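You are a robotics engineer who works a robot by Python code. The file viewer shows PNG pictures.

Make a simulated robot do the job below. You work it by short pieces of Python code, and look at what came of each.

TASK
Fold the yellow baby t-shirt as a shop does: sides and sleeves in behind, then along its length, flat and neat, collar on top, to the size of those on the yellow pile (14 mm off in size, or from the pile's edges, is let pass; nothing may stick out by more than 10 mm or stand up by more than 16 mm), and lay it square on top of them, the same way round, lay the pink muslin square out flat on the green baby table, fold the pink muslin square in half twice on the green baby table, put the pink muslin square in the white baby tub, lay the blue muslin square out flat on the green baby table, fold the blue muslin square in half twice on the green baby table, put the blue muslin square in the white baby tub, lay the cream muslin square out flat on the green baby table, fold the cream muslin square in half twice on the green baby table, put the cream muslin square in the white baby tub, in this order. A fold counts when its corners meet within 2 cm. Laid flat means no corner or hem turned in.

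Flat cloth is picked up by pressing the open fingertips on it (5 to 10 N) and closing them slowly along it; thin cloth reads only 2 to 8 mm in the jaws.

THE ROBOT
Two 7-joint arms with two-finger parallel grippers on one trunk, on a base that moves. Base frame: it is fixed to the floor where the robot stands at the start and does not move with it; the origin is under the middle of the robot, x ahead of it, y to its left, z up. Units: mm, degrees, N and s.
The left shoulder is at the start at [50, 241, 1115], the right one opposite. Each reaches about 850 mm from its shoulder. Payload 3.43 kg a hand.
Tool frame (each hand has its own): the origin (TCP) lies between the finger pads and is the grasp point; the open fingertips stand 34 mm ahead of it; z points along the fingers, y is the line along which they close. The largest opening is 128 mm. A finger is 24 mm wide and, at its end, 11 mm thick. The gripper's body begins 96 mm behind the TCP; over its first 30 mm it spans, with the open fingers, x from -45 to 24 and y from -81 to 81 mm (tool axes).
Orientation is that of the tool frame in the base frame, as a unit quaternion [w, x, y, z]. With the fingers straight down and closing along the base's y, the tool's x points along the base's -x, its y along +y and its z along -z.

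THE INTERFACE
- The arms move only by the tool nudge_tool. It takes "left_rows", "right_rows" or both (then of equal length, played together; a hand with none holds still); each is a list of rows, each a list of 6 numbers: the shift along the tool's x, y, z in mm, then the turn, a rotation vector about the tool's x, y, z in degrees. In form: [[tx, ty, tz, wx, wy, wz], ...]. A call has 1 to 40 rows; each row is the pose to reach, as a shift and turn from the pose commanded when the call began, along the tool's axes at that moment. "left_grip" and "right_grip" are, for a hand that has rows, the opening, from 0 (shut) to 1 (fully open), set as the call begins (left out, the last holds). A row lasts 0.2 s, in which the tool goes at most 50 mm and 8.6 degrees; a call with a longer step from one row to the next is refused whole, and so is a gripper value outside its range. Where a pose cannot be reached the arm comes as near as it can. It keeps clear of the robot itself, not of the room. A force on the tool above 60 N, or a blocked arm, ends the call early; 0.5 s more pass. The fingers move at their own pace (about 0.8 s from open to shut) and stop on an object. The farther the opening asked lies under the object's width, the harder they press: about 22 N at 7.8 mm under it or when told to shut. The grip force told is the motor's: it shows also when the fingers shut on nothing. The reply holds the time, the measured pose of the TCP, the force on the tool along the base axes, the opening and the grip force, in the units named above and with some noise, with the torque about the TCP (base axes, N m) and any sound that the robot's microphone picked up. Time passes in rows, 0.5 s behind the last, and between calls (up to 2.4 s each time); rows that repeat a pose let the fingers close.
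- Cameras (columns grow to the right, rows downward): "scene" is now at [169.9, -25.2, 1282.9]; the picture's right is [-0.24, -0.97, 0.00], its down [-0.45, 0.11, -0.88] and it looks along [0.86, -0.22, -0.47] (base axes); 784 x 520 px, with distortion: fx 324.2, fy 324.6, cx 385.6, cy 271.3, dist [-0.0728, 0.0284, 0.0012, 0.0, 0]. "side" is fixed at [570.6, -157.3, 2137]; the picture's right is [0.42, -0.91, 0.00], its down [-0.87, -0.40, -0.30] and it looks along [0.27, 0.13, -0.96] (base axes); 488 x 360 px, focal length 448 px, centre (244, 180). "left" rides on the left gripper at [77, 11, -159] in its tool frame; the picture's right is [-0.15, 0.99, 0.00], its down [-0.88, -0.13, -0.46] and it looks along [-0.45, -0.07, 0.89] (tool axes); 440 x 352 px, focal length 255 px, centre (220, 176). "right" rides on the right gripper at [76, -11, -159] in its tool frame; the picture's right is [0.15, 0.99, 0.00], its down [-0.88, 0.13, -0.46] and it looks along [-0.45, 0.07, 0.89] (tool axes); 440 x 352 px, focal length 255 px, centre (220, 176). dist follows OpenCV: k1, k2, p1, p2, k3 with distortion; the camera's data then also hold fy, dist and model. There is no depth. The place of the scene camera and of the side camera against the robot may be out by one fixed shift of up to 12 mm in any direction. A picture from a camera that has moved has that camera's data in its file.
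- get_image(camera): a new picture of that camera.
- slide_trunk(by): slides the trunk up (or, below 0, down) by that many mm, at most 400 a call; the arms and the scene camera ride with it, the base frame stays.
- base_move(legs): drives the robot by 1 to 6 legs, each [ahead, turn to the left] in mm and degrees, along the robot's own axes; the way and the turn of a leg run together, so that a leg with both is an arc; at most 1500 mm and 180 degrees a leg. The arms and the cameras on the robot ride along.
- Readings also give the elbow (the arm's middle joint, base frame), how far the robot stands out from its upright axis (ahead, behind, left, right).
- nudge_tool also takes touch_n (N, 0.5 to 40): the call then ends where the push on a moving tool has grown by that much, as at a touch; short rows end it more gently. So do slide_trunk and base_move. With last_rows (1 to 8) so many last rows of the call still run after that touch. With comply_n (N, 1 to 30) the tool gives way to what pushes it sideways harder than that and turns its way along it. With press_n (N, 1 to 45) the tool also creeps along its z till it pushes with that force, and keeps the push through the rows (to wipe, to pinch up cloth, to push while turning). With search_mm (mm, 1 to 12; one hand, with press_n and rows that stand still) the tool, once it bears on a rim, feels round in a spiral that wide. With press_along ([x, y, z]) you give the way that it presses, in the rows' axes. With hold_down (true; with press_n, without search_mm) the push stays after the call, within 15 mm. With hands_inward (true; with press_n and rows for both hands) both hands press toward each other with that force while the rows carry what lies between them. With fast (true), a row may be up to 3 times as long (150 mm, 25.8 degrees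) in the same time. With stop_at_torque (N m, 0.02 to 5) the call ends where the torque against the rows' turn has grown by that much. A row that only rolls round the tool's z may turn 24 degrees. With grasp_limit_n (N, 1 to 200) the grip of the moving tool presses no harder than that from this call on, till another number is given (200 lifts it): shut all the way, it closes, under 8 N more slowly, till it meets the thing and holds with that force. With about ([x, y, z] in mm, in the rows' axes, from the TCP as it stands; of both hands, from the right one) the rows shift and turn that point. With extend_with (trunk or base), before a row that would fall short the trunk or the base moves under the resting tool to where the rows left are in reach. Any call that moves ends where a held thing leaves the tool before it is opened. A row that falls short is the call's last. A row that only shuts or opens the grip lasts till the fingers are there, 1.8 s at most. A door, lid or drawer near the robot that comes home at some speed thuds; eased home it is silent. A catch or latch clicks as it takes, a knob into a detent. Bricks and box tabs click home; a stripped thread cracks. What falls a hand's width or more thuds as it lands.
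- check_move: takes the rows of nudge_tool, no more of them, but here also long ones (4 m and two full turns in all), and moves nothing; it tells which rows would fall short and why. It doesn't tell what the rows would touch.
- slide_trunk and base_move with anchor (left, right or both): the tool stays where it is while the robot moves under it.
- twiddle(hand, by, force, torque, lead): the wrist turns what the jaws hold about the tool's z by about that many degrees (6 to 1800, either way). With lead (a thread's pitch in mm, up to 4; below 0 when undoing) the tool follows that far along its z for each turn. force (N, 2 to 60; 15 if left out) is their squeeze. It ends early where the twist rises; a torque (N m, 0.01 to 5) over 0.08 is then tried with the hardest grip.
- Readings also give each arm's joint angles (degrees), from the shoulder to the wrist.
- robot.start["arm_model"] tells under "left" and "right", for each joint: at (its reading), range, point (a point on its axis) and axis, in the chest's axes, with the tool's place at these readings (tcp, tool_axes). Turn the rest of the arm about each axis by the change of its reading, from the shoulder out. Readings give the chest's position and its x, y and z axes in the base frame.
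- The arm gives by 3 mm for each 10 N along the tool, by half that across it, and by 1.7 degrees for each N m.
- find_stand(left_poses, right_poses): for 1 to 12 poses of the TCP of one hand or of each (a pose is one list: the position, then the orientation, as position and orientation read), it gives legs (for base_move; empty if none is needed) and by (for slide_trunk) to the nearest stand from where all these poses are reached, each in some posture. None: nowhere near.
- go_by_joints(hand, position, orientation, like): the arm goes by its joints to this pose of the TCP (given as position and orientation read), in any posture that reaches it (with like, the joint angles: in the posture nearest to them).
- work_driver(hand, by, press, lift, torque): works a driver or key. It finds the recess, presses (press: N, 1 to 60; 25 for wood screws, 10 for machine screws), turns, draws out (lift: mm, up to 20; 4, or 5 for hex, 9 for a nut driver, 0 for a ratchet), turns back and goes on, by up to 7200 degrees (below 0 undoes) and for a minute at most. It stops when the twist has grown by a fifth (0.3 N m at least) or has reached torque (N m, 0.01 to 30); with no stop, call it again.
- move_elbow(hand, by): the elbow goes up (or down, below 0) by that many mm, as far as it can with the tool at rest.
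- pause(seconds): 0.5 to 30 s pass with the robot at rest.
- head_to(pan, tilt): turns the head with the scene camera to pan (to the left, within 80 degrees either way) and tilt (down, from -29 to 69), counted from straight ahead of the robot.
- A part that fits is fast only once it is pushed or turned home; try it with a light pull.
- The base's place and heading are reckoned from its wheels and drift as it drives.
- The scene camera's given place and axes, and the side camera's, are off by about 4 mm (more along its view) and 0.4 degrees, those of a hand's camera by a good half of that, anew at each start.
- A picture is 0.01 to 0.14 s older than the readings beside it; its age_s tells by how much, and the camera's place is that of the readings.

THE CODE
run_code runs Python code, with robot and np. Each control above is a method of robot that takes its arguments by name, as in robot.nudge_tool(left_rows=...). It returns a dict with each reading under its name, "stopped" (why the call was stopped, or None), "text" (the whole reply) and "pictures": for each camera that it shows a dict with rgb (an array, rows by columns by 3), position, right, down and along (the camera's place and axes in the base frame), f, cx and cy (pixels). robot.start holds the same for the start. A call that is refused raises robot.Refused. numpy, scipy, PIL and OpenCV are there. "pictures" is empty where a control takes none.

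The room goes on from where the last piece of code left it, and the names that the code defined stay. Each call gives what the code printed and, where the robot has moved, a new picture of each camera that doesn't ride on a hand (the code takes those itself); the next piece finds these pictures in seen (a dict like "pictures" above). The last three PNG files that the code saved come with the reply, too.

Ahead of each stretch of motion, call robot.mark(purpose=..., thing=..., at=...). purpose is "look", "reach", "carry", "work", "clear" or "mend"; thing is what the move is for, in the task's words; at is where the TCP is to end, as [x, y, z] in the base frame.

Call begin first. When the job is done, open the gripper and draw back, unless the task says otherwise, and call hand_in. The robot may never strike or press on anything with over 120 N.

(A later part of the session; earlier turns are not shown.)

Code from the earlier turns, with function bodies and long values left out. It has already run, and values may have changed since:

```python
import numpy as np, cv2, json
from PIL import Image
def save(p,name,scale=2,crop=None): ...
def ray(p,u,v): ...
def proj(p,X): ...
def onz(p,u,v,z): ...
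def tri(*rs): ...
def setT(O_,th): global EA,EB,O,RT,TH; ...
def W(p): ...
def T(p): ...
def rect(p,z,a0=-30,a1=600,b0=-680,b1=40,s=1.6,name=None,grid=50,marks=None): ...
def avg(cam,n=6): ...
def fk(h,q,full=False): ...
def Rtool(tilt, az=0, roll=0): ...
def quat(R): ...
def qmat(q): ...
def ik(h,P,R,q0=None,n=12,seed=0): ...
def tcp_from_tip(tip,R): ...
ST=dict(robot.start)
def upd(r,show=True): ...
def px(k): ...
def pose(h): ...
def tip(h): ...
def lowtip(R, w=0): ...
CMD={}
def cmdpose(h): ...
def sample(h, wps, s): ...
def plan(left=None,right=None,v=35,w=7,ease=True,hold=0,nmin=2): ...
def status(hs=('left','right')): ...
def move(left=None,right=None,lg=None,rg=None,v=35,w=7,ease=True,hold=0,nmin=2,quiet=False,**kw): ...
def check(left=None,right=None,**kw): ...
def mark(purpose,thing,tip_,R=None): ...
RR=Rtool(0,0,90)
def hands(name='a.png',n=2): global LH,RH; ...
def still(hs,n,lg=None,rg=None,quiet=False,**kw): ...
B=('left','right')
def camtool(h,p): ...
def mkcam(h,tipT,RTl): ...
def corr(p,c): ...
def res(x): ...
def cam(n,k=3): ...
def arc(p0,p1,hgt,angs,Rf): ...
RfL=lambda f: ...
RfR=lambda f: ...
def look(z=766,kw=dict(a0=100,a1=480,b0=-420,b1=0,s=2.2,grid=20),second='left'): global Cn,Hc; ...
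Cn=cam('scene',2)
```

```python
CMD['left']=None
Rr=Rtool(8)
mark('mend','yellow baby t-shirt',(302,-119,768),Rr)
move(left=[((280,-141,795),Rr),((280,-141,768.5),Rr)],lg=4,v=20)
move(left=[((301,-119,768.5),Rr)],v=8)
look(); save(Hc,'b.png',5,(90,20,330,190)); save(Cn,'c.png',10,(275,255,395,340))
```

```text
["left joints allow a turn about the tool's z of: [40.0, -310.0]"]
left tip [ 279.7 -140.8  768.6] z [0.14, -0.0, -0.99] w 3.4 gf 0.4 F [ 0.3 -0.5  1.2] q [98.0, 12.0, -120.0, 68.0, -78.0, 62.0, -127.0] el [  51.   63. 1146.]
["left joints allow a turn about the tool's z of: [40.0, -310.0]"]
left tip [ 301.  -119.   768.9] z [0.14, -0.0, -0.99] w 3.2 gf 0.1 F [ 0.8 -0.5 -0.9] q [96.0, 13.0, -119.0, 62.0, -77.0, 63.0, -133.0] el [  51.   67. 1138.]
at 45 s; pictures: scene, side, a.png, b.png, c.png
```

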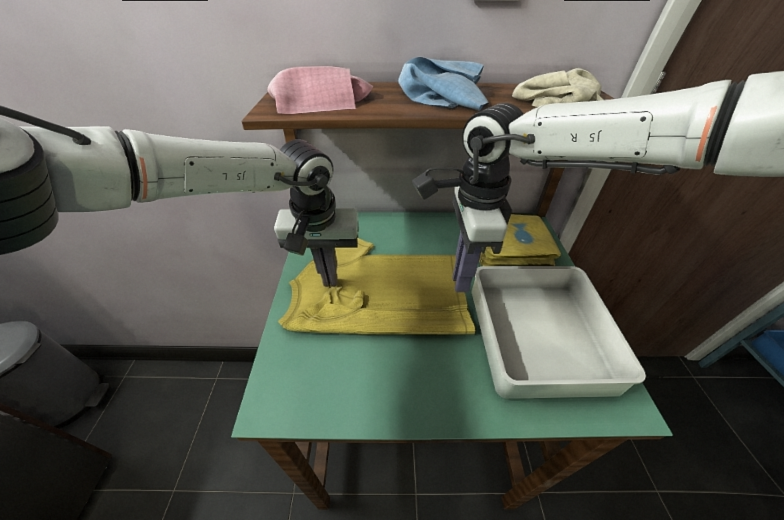

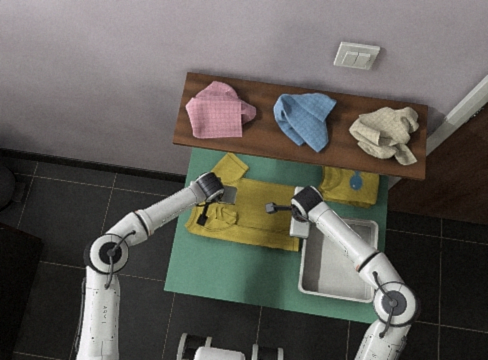

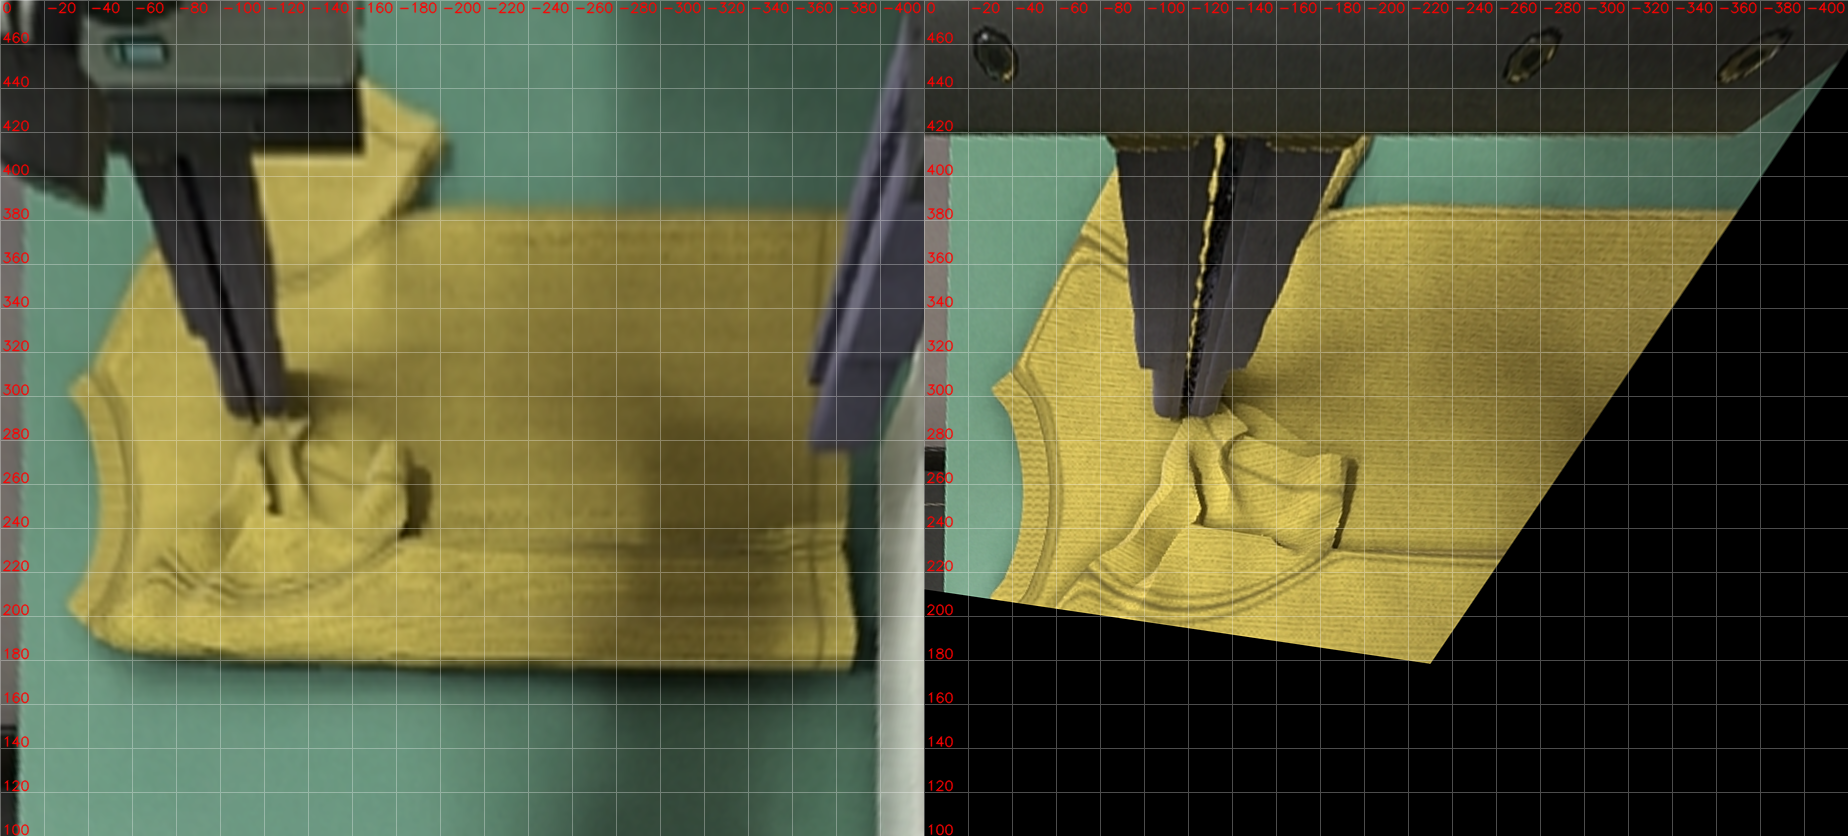

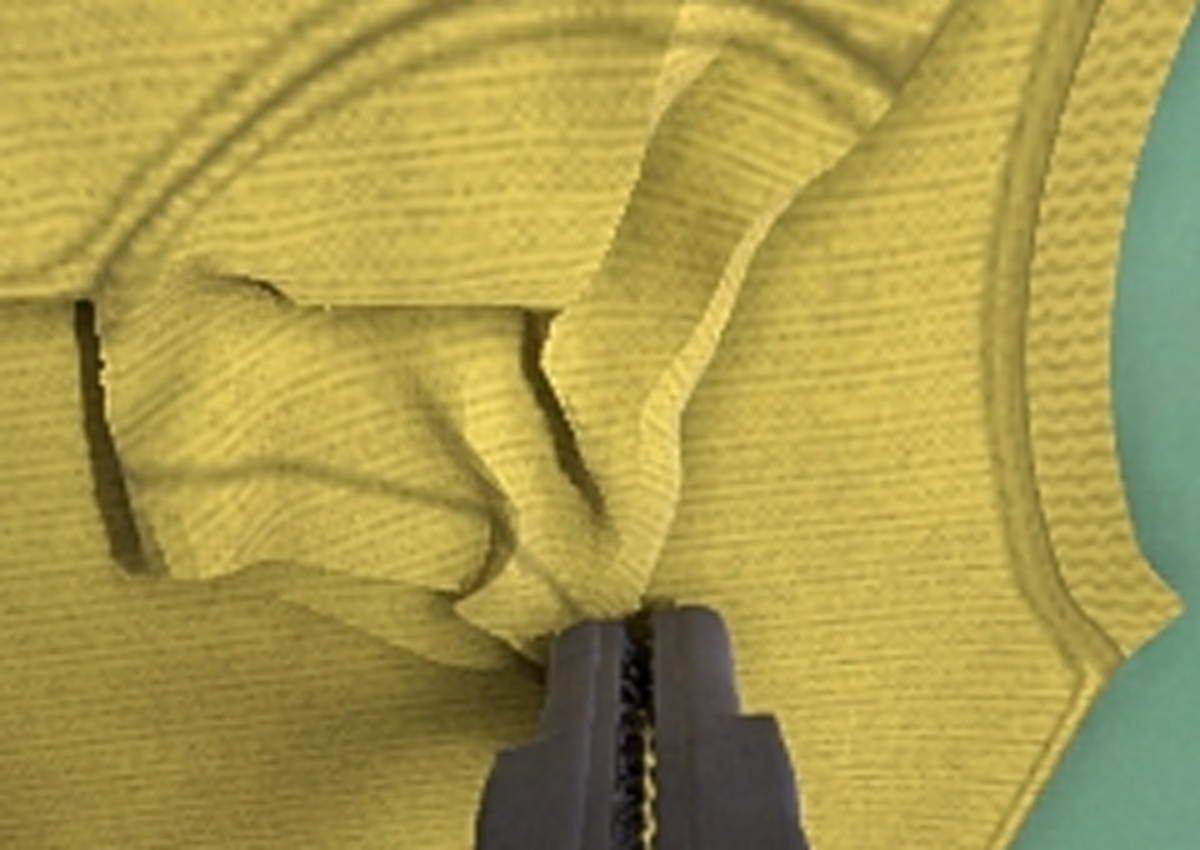

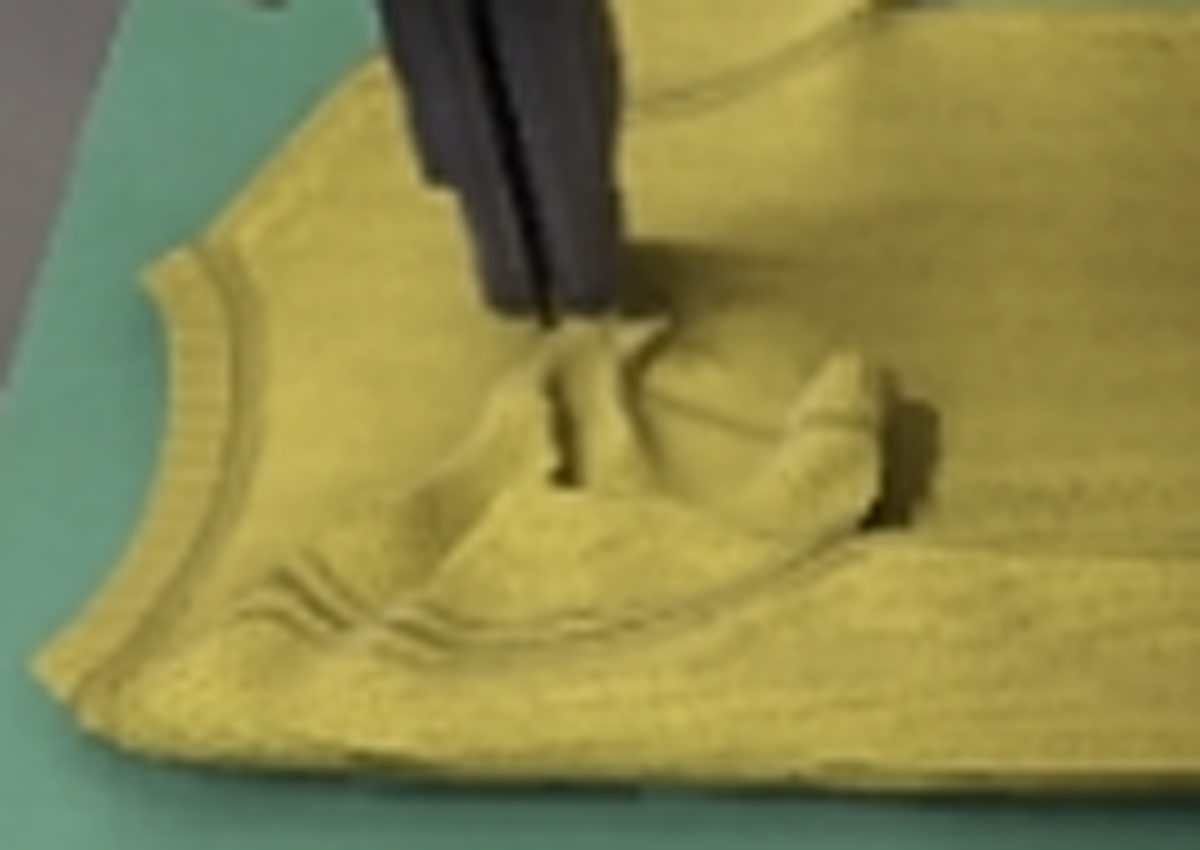

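```python
_move=move
def move(*a,**k):
    for h in B:
        if CMD.get(h) is not None and np.linalg.norm(pose(h)[0]-CMD[h][0])>1.2 and abs(ST[h+'_ft_force'][2])<2.5: CMD[h]=None
    return _move(*a,**k)
CMD['left']=CMD['right']=None
RV=Rtool(0)
mark('reach','yellow baby t-shirt',(194,-105,766),RV)
move(left=[((301,-119,792),Rr),((205,-106,800),Rtool(2)),((194,-105,770),RV)],right=[((230,-350,820),RR),((198,-338,805),RR),((192,-335,770),RR)],rg=4,v=28)
still(B,4,press_n=5)
look(); 
mark('carry','yellow baby t-shirt',(44,-105,766),RV)
pl,pr=tip('left'),tip('right')
move(left=[(pl+[-20,0,0],RV)],right=[(pr+[-20,0,0],RR)],v=8,press_n=5)
A0=Image.open('a.png').copy(); A0.save('b.png')
look()
```

```text
["left joints allow a turn about the tool's z of: [50.0, -300.0]", "right joints allow a turn about the tool's z of: [210.0, -140.0]"]
left tip [ 193.2 -104.4  769.4] z [-0.0, -0.0, -1.0] w 3.2 gf 0.0 F [-0.4 -0.2  0.6] q [102.0, 22.0, -122.0, 87.0, -76.0, 64.0, -122.0] el [  34.  118. 1166.]
right tip [ 192.7 -334.8  769.7] z [-0.0, 0.0, -1.0] w 3.0 gf 0.0 F [-0.6  0.1  1.8] q [102.0, 20.0, -122.0, 85.0, -75.0, 64.0, -32.0] el [  35. -557. 1166.]
['left_mean force: [0.14, 0.07, 1.31]', 'right_mean force: [-0.42, -0.18, 1.92]']
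t 47.7
left tip [ 193.9 -104.5  765.2] z [0.0, -0.0, -1.0] w 3.2 gf 0.0 F [-0.2 -0.2  2.6] q [101.0, 22.0, -122.0, 86.0, -76.0, 64.0, -122.0] el [  35.  117. 1163.]
right tip [ 192.6 -334.8  767.7] z [-0.0, 0.0, -1.0] w 3.0 gf 0.1 F [-0.5  0.   1.9] q [102.0, 20.0, -122.0, 85.0, -75.0, 64.0, -32.0] el [  35. -557. 1165.]
["left joints allow a turn about the tool's z of: [50.0, -300.0]", "right joints allow a turn about the tool's z of: [210.0, -140.0]"]
left tip [ 175.8 -105.5  764.1] z [0.01, -0.01, -1.0] w 3.2 gf 0.1 F [ 1.5 -1.   4.5] q [102.0, 24.0, -122.0, 92.0, -78.0, 62.0, -118.0] el [  31.  124. 1167.]
right tip [ 172.9 -334.1  764.1] z [0.0, 0.0, -1.0] w 3.4 gf 0.8 F [1.2 1.1 2.5] q [103.0, 22.0, -123.0, 91.0, -77.0, 62.0, -27.0] el [  32. -564. 1169.]
at 49 s; pictures: scene, side, b.png, a.png
```

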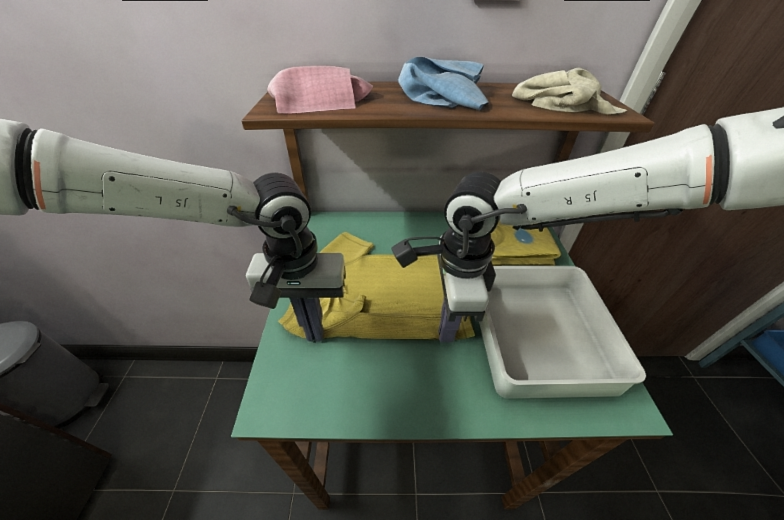

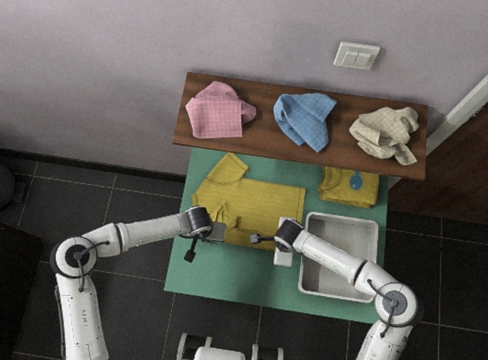

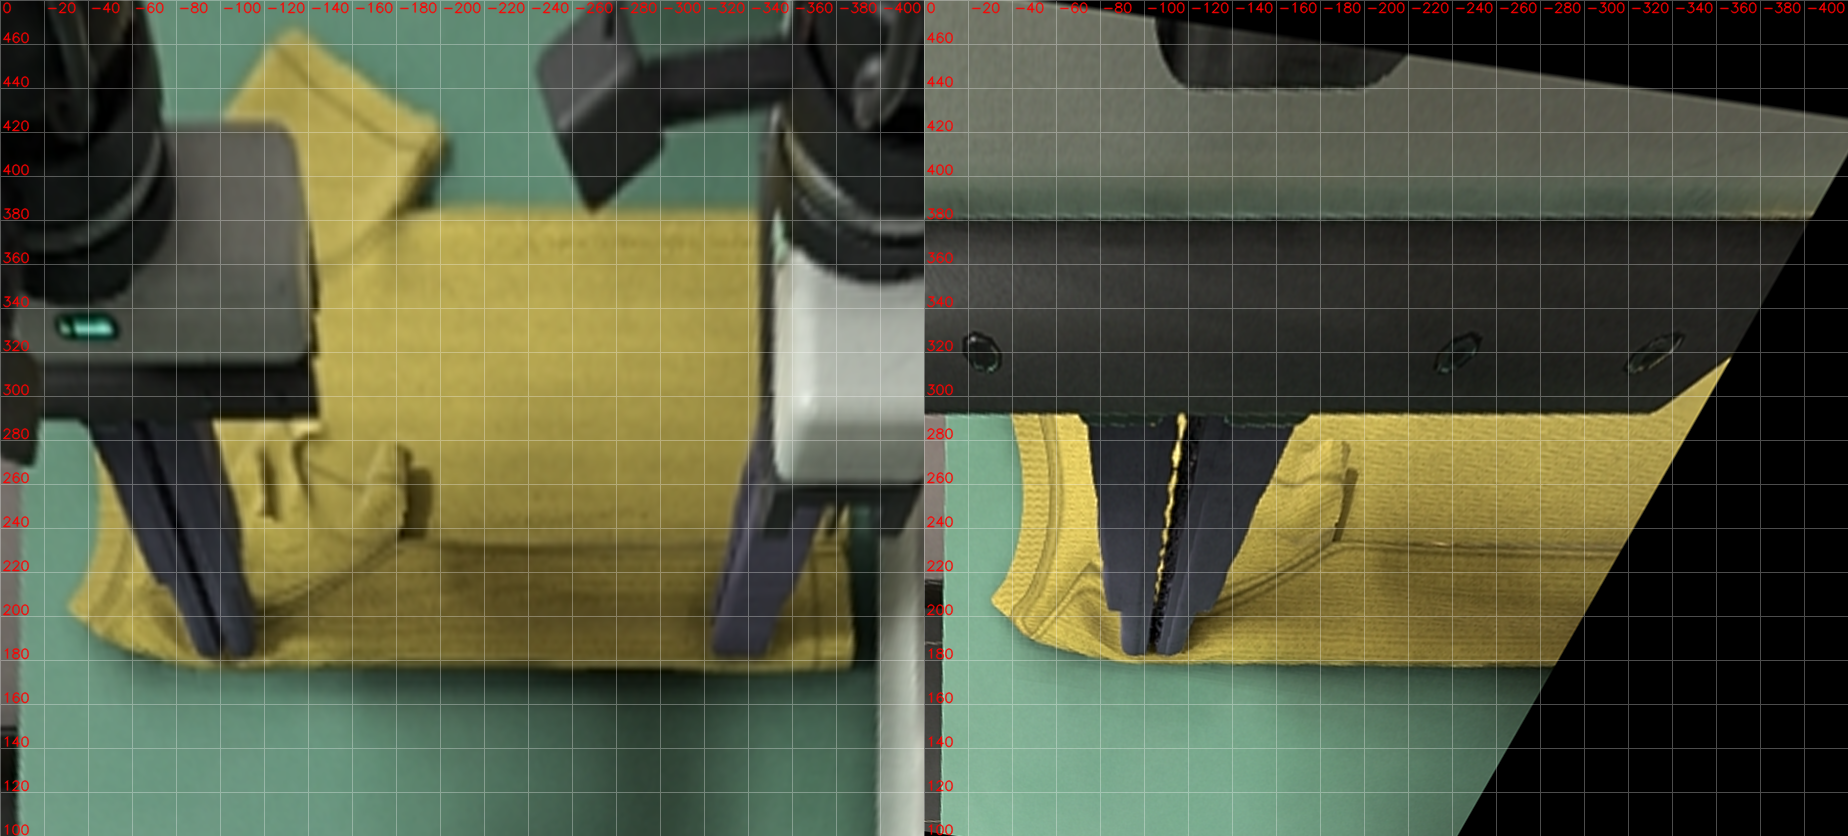

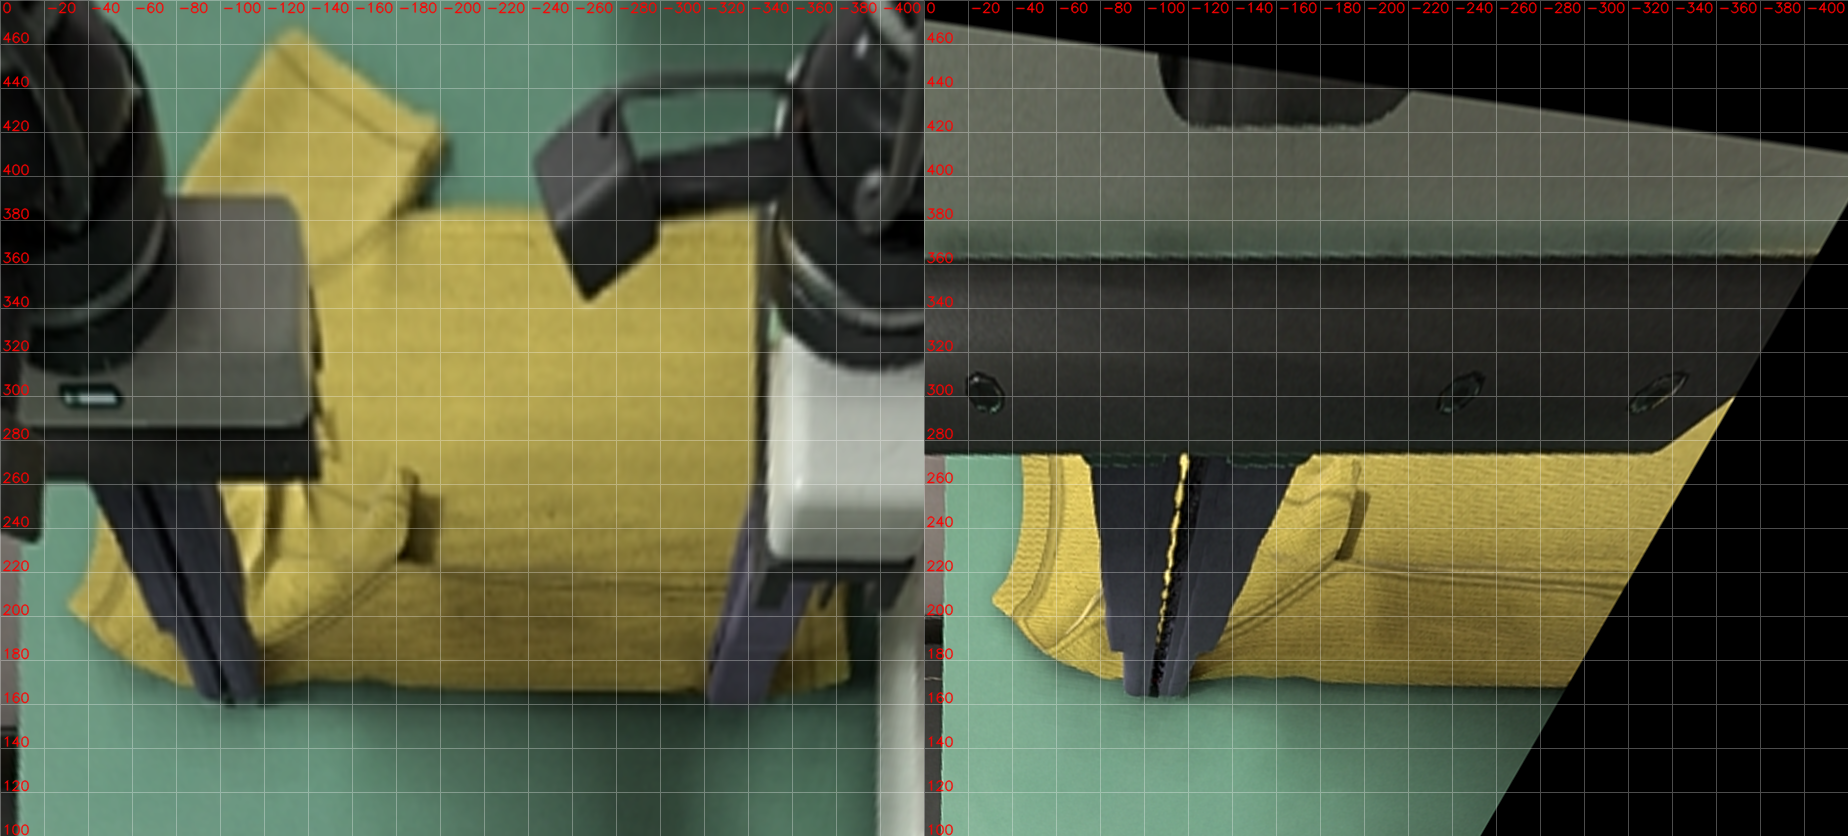

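```python
def Rz(yaz,tilt=0):
    # closing axis (tool y) at azimuth yaz; tilt>0 leans the fingers toward yaz-90 (camera side goes under)
    return Rtool(tilt,yaz-90,0)
pl,pr=tip('left'),tip('right')
mark('mend','yellow baby t-shirt',pl+[22,0,0],RV)
move(left=[(pl+[22,0,0.3],RV)],right=[(pr+[23,0,0.3],RR)],v=10)
RLs=Rz(180,-10); RRs=Rz(0,-10)
print(RLs[:,2],RRs[:,2],RLs[:,0],RRs[:,0])
mark('reach','yellow baby t-shirt',(186,-92,764),RLs)
move(left=[(pl+[22,0,25],RV),((187,-92,800),RLs)],right=[(pr+[23,0,25],RR),((186,-345,800),RRs)],v=25,w=8)
look(); hands('b.png')
```

```text
["left joints allow a turn about the tool's z of: [50.0, -300.0]", "right joints allow a turn about the tool's z of: [210.0, -140.0]"]
left tip [ 194.5 -105.4  764.2] z [-0.01, 0.01, -1.0] w 3.2 gf 0.0 F [-2.1 -1.2  6.4] q [101.0, 21.0, -121.0, 85.0, -76.0, 65.0, -122.0] el [  37.  113. 1160.]
right tip [ 193.8 -334.3  764.3] z [-0.01, -0.01, -1.0] w 2.8 gf 0.1 F [-2.4 -0.4  2.5] q [101.0, 20.0, -122.0, 84.0, -76.0, 64.0, -32.0] el [  38. -553. 1162.]
[-0.  -0.2 -1. ] [-0.   0.2 -1. ] [-0.  -1.   0.2] [-0.   1.   0.2]
["left joints allow a turn about the tool's z of: [130.0, -220.0]", "right joints allow a turn about the tool's z of: [220.0, -130.0]"]
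left tip [185.3 -91.1 798.6] z [-0.01, -0.16, -0.99] w 3.2 gf 0.2 F [ 0.6 -0.6  0.6] q [108.0, 30.0, -126.0, 92.0, -66.0, 57.0, -40.0] el [  10.  159. 1193.]
right tip [ 185.4 -345.3  799.7] z [-0.0, 0.17, -0.99] w 3.0 gf 0.0 F [0.4 0.2 1. ] q [103.0, 32.0, -118.0, 92.0, -73.0, 61.0, -37.0] el [  11. -613. 1168.]
at 54 s; pictures: scene, side, a.png, b.png
```

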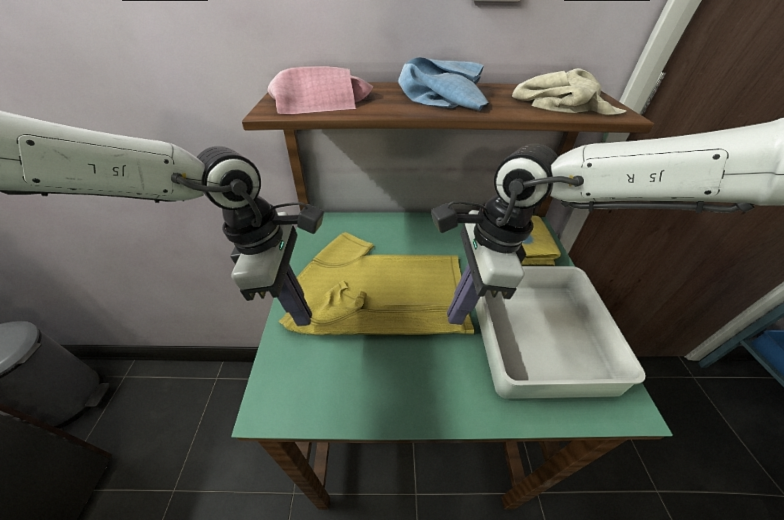

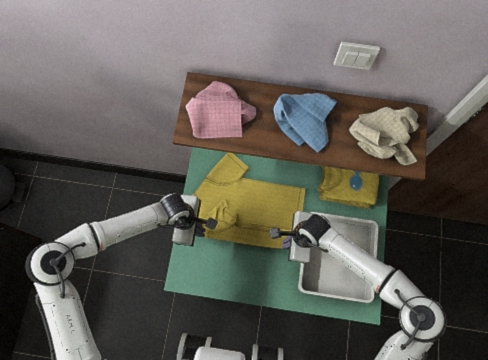

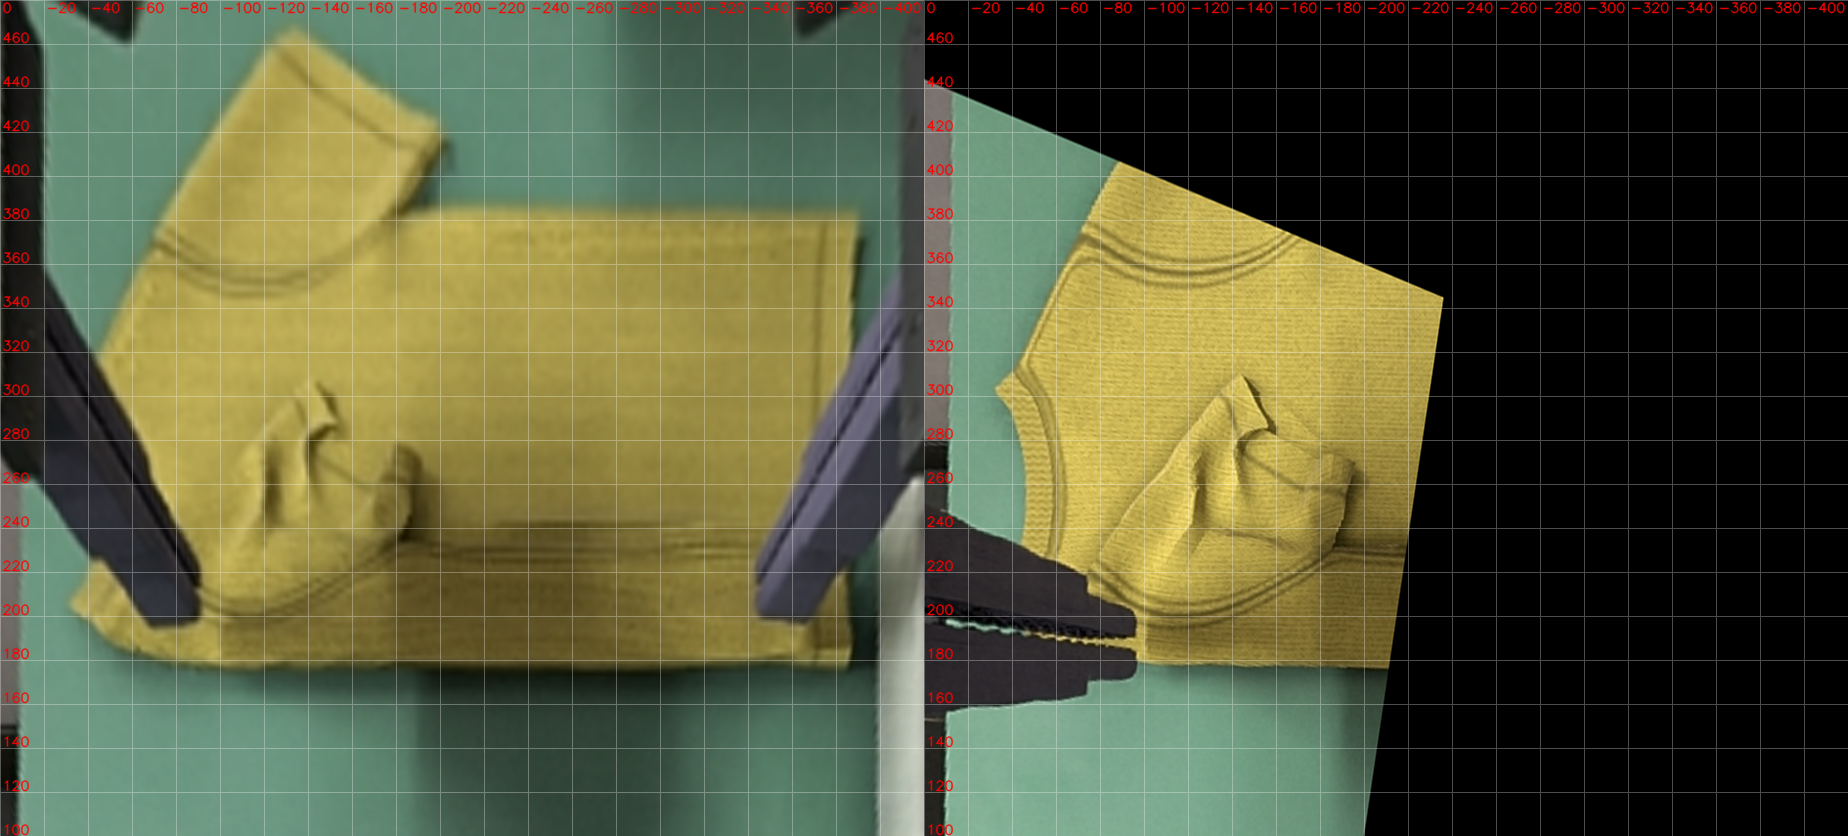

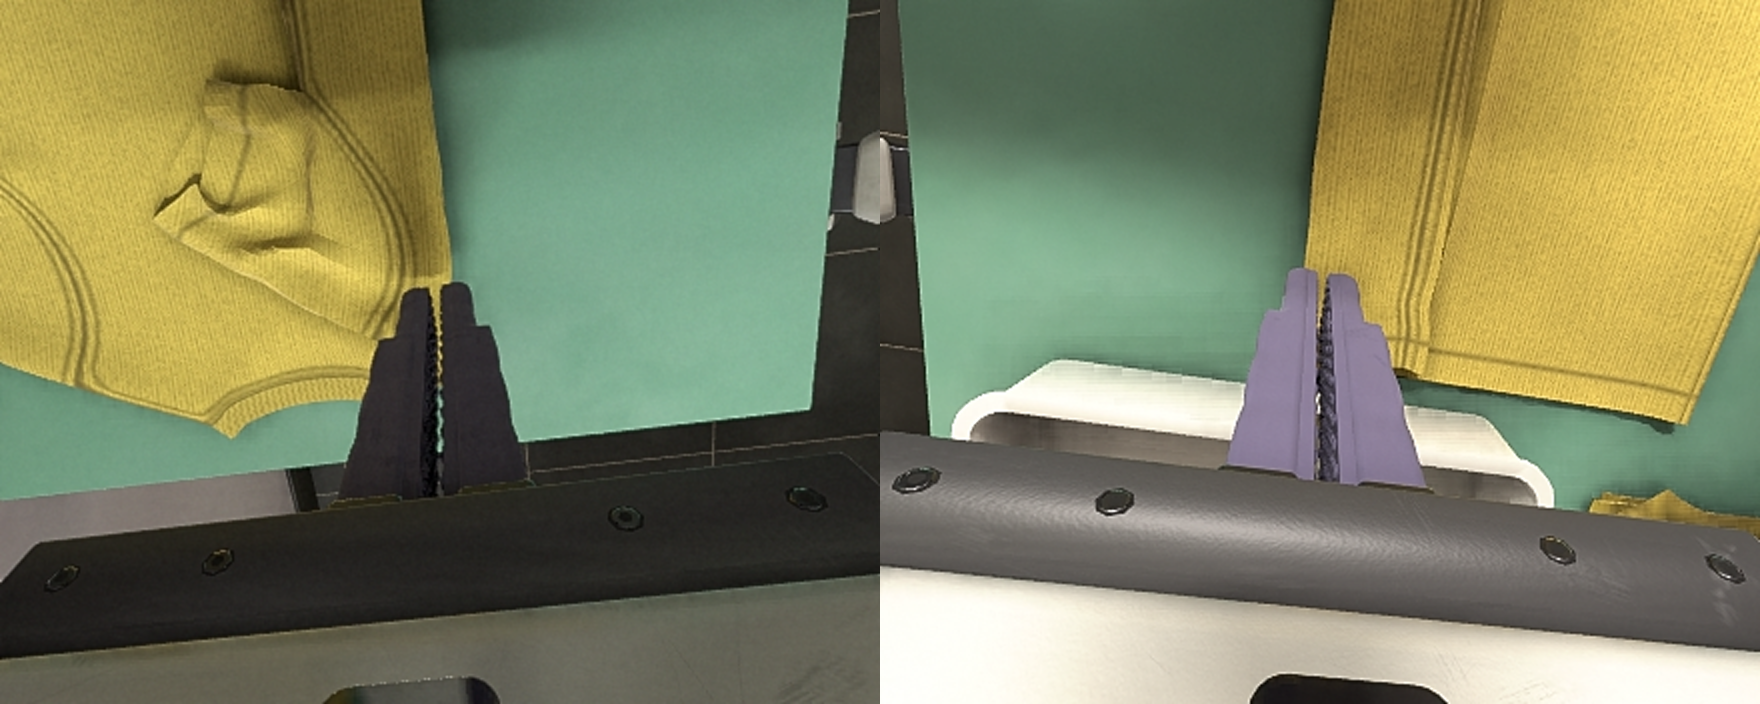

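```python
def pinch(hs,press=7,n=6):
    still(hs,3,press_n=press,quiet=True); t0=ST['t']
    still(hs,n,lg=0 if 'left' in hs else None,rg=0 if 'right' in hs else None,press_n=press,grasp_limit_n=200); print('closing took',ST['t']-t0)
move(left=[((187,-92,767),RLs)],right=[((186,-345,767),RRs)],lg=28,rg=28,v=12)
pinch(B)
look(); hands('b.png')
```

```text
["left joints allow a turn about the tool's z of: [130.0, -220.0]", "right joints allow a turn about the tool's z of: [220.0, -130.0]"]
left tip [186.8 -92.5 766.7] z [-0.0, -0.17, -0.98] w 28.4 gf 0.4 F [-0.5 -1.8  2.2] q [105.0, 30.0, -127.0, 91.0, -69.0, 53.0, -40.0] el [  16.  156. 1175.]
right tip [ 185.  -345.2  766.6] z [-0.0, 0.17, -0.99] w 28.0 gf 0.1 F [-1.1 -0.5  2.1] q [99.0, 31.0, -119.0, 91.0, -75.0, 58.0, -37.0] el [  16. -609. 1151.]
['left_mean force: [-0.17, -1.46, 4.17]', 'right_mean force: [-0.95, -1.12, 4.18]']
['left_mean force: [0.2, -1.2, 6.81]', 'right_mean force: [0.08, -0.73, 6.6]']
t 58.0
left tip [187.9 -93.7 765.3] z [0.01, -0.17, -0.98] w 2.2 gf 22.2 F [ 0.1 -0.5  8.8] q [105.0, 30.0, -127.0, 91.0, -69.0, 52.0, -40.0] el [  17.  155. 1175.]
right tip [ 186.  -344.9  765.2] z [0.0, 0.17, -0.99] w 2.2 gf 21.7 F [-0.2 -0.7  6.1] q [99.0, 31.0, -119.0, 91.0, -76.0, 58.0, -37.0] el [  16. -608. 1150.]
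closing took 2.0
at 58 s; pictures: scene, side, a.png, b.png
```

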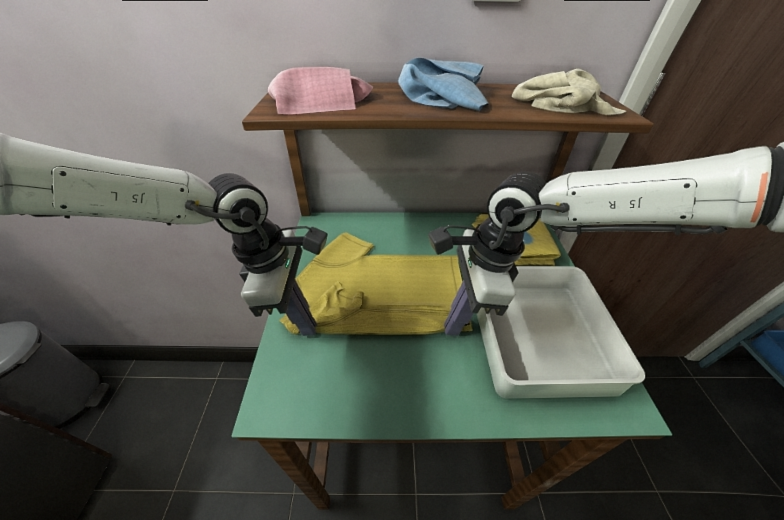

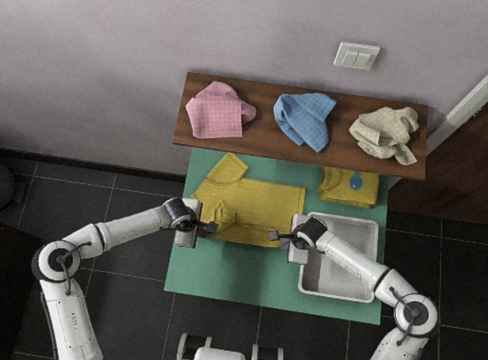

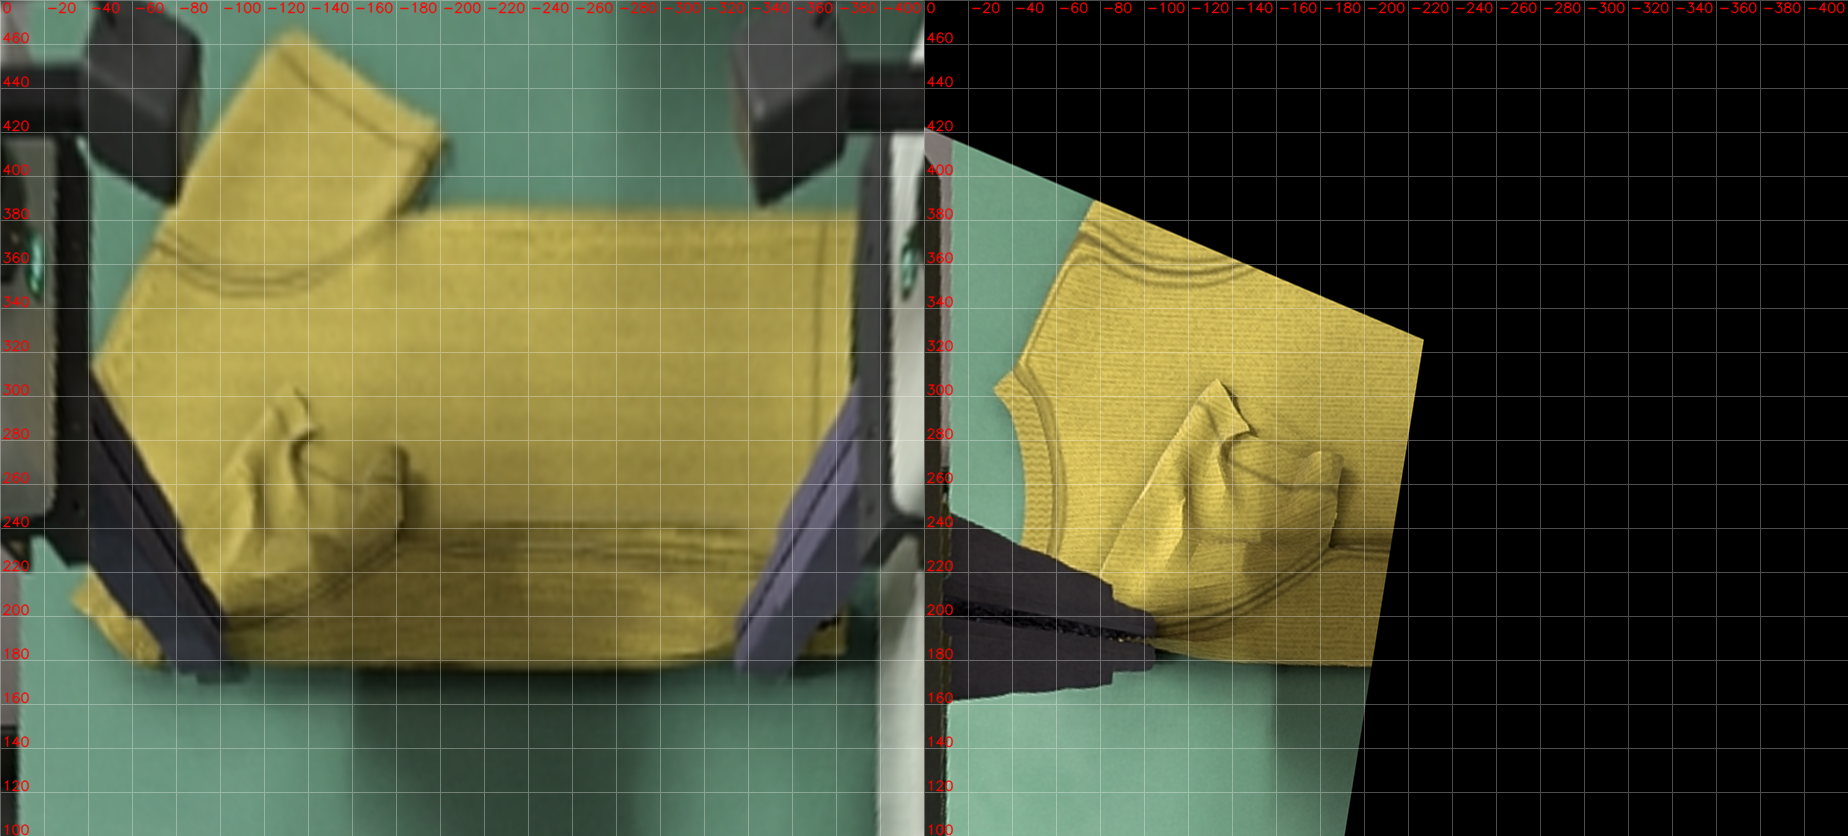

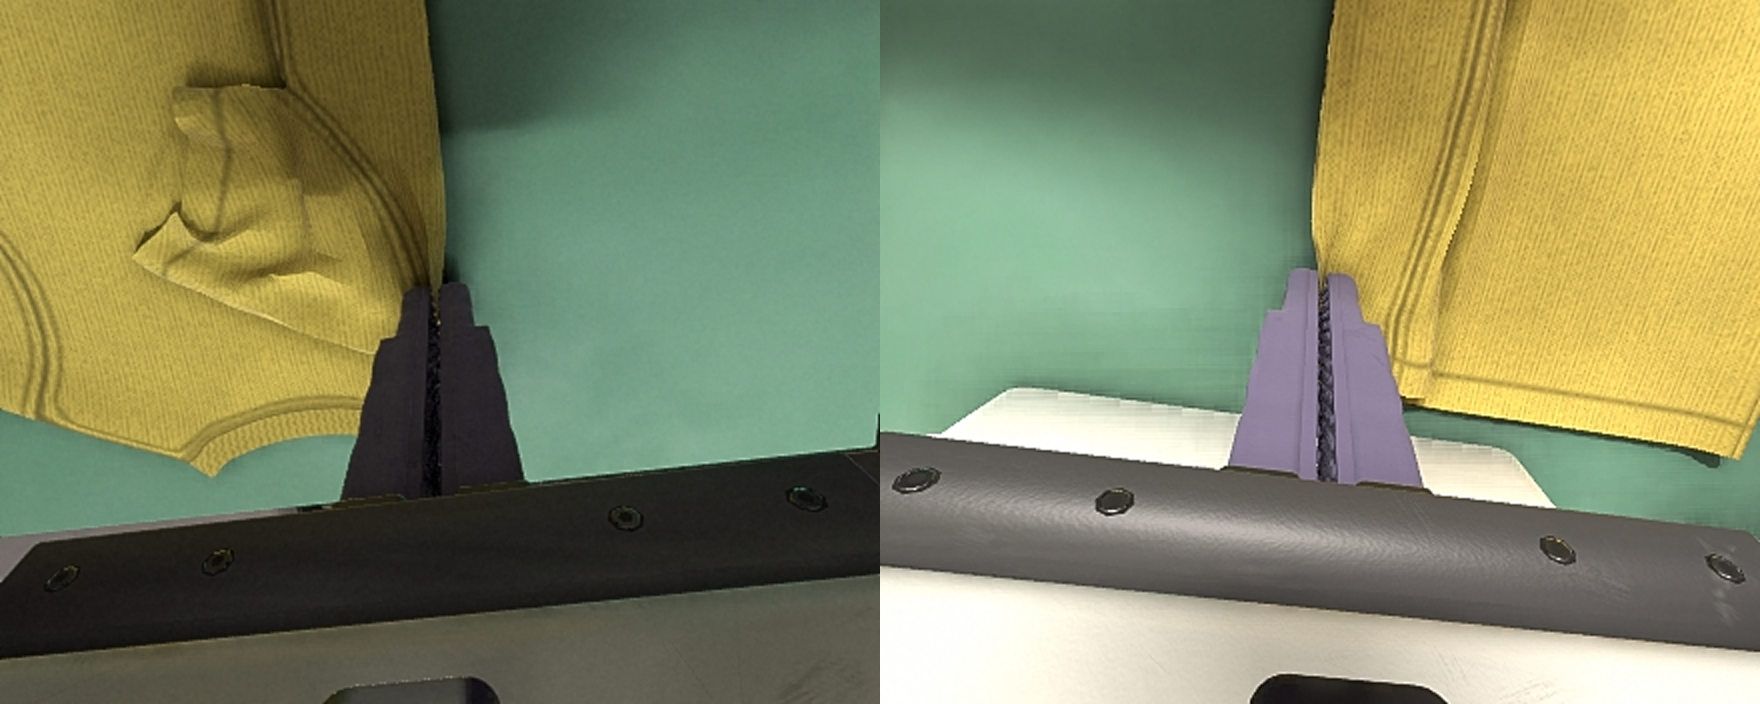

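```python
def cmdpose(h):
    if CMD.get(h) is not None: return CMD[h]
    p,R=pose(h); Fz=ST[h+'_ft_force'][2]
    if Fz>2.5: p=p-np.array([0,0,0.3*min(Fz,12)])
    return p,R
mark('carry','yellow baby t-shirt',(38,-86,770),RLs)
move(left=[((182,-93,771),RLs),((150,-91,771),RLs)],right=[((181,-345,771),RRs),((149,-343,771),RRs)],v=14)
look()
```

```text
["left joints allow a turn about the tool's z of: [140.0, -210.0]", "right joints allow a turn about the tool's z of: [210.0, -140.0]"]
left tip [149.4 -91.  770.6] z [-0.01, -0.17, -0.99] w 2.2 gf 21.6 F [ 0.4 -1.1  0.5] q [106.0, 34.0, -126.0, 101.0, -75.0, 53.0, -32.0] el [   4.  177. 1177.]
right tip [ 148.3 -342.9  769.7] z [-0.0, 0.17, -0.99] w 2.2 gf 22.3 F [0.3 0.8 0.4] q [102.0, 34.0, -120.0, 100.0, -79.0, 57.0, -30.0] el [   7. -622. 1160.]
at 60 s; pictures: scene, side, a.png
```

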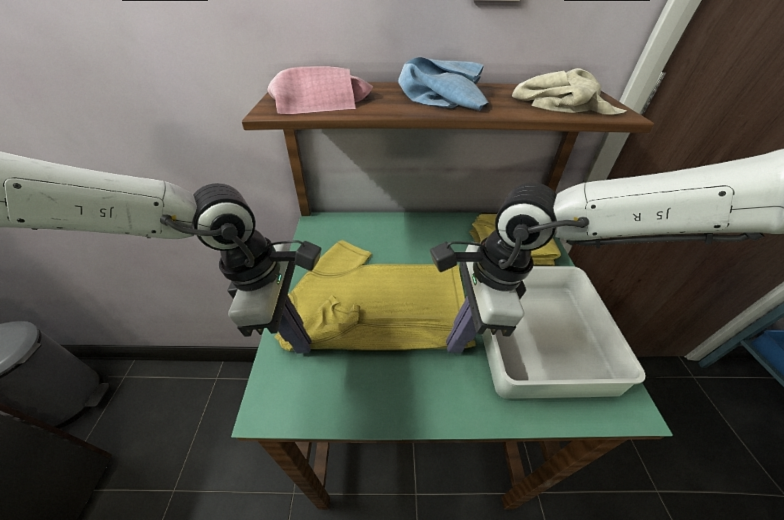

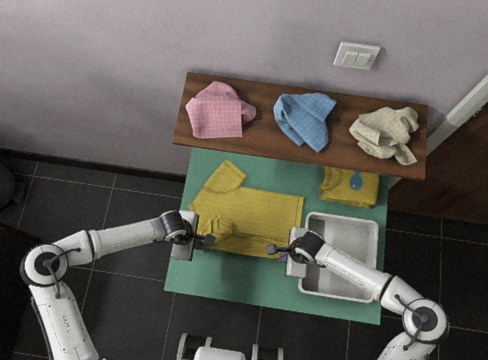

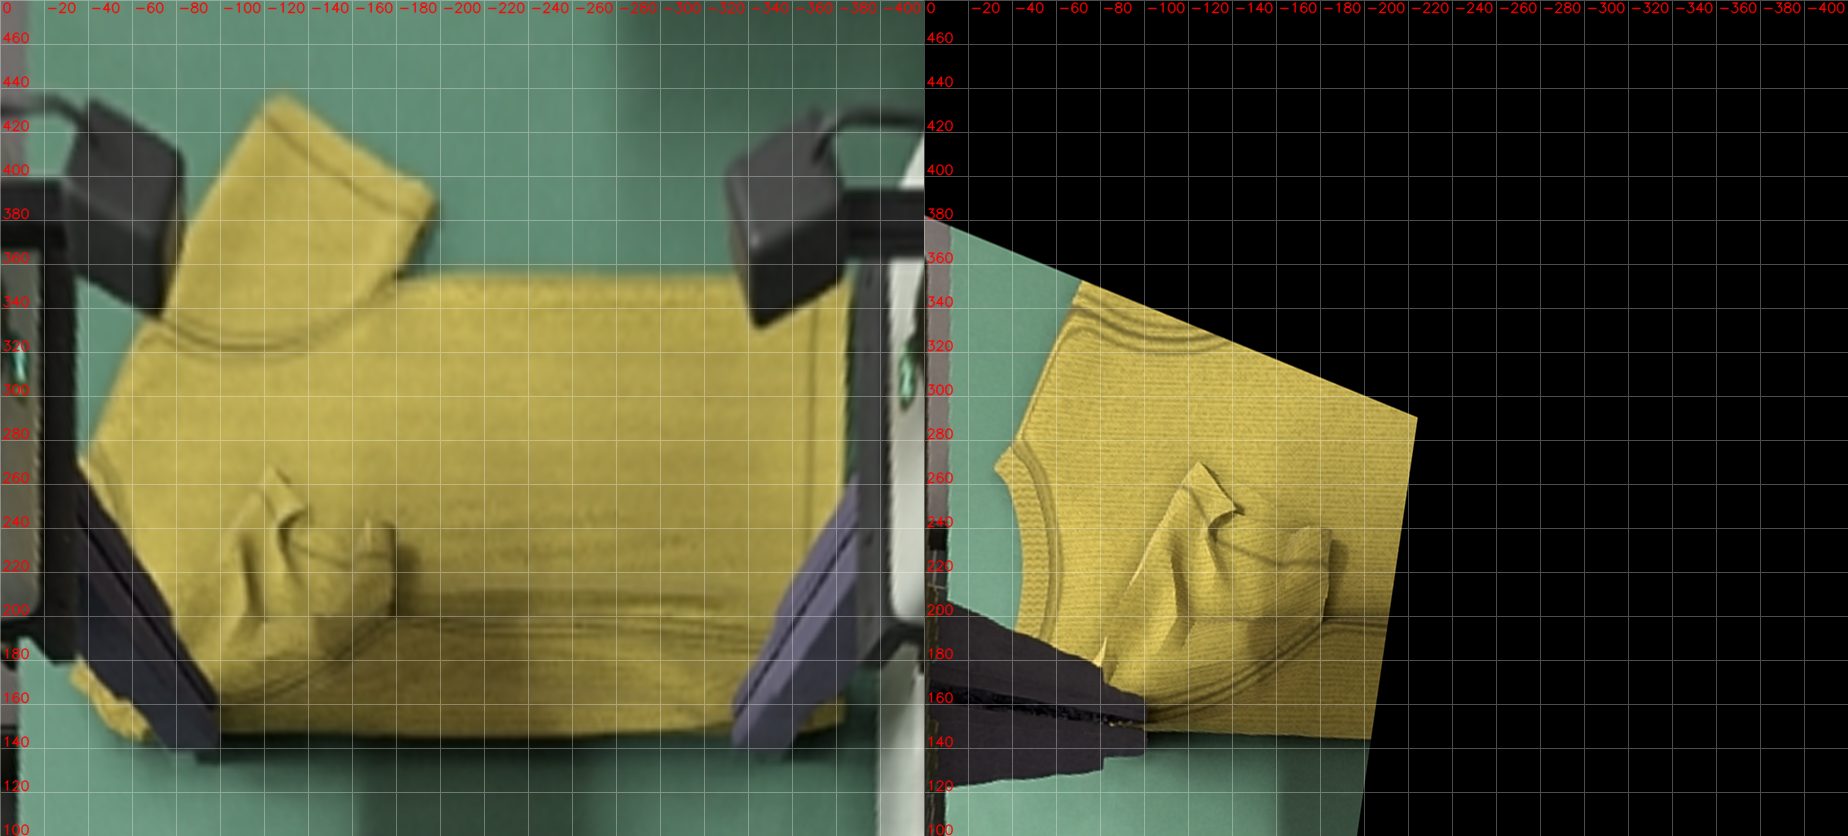

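```python
move(left=[((34,-86,770),RLs)],right=[((33,-338,770),RRs)],v=20)
mark('clear','yellow baby t-shirt',(40,-86,815),RLs)
still(B,2,lg=22,rg=22,quiet=True)
RLc=Rz(148,-8)
mark('reach','yellow baby t-shirt',(285,-155,815),RLc)
move(left=[((28,-86,790),RLs),((120,-110,825),Rz(170,-10)),((270,-150,815),RLc)],right=[((27,-338,790),RRs),((110,-345,825),RRs),((222,-358,815),RRs)],v=35)
K2=dict(a0=-10,a1=370,b0=-420,b1=0,s=2.2,grid=20)
look(kw=K2); hands('b.png')
```

```text
["left joints allow a turn about the tool's z of: [160.0, -180.0]", "right joints allow a turn about the tool's z of: [180.0, -160.0]"]
left tip [ 33.6 -86.3 770.2] z [-0.01, -0.17, -0.98] w 2.2 gf 22.0 F [-1.1 -0.9  0.5] q [106.0, 45.0, -125.0, 127.0, -93.0, 55.0, -10.0] el [ -29.  223. 1167.]
right tip [  33.3 -337.3  769.3] z [-0.0, 0.17, -0.98] w 2.2 gf 22.4 F [ 0.1 -0.3  1. ] q [106.0, 39.0, -125.0, 126.0, -93.0, 52.0, -6.0] el [ -12. -646. 1176.]
['left_mean force: [-0.8, -1.16, 0.59]', 'right_mean force: [0.04, -0.45, 1.05]']
["left joints allow a turn about the tool's z of: [90.0, -270.0]", "right joints allow a turn about the tool's z of: [230.0, -130.0]"]
left tip [ 269.4 -148.9  814.1] z [-0.08, -0.12, -0.99] w 22.2 gf 0.0 F [-0.6 -1.5  1.4] q [94.0, 11.0, -108.0, 53.0, -67.0, 78.0, -84.0] el [  52.   57. 1133.]
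right tip [ 221.5 -358.3  814. ] z [-0.0, 0.18, -0.98] w 22.2 gf 0.2 F [-1.6  0.3  1.4] q [102.0, 30.0, -115.0, 83.0, -70.0, 66.0, -44.0] el [  15. -607. 1163.]
at 65 s; pictures: scene, side, a.png, b.png
```

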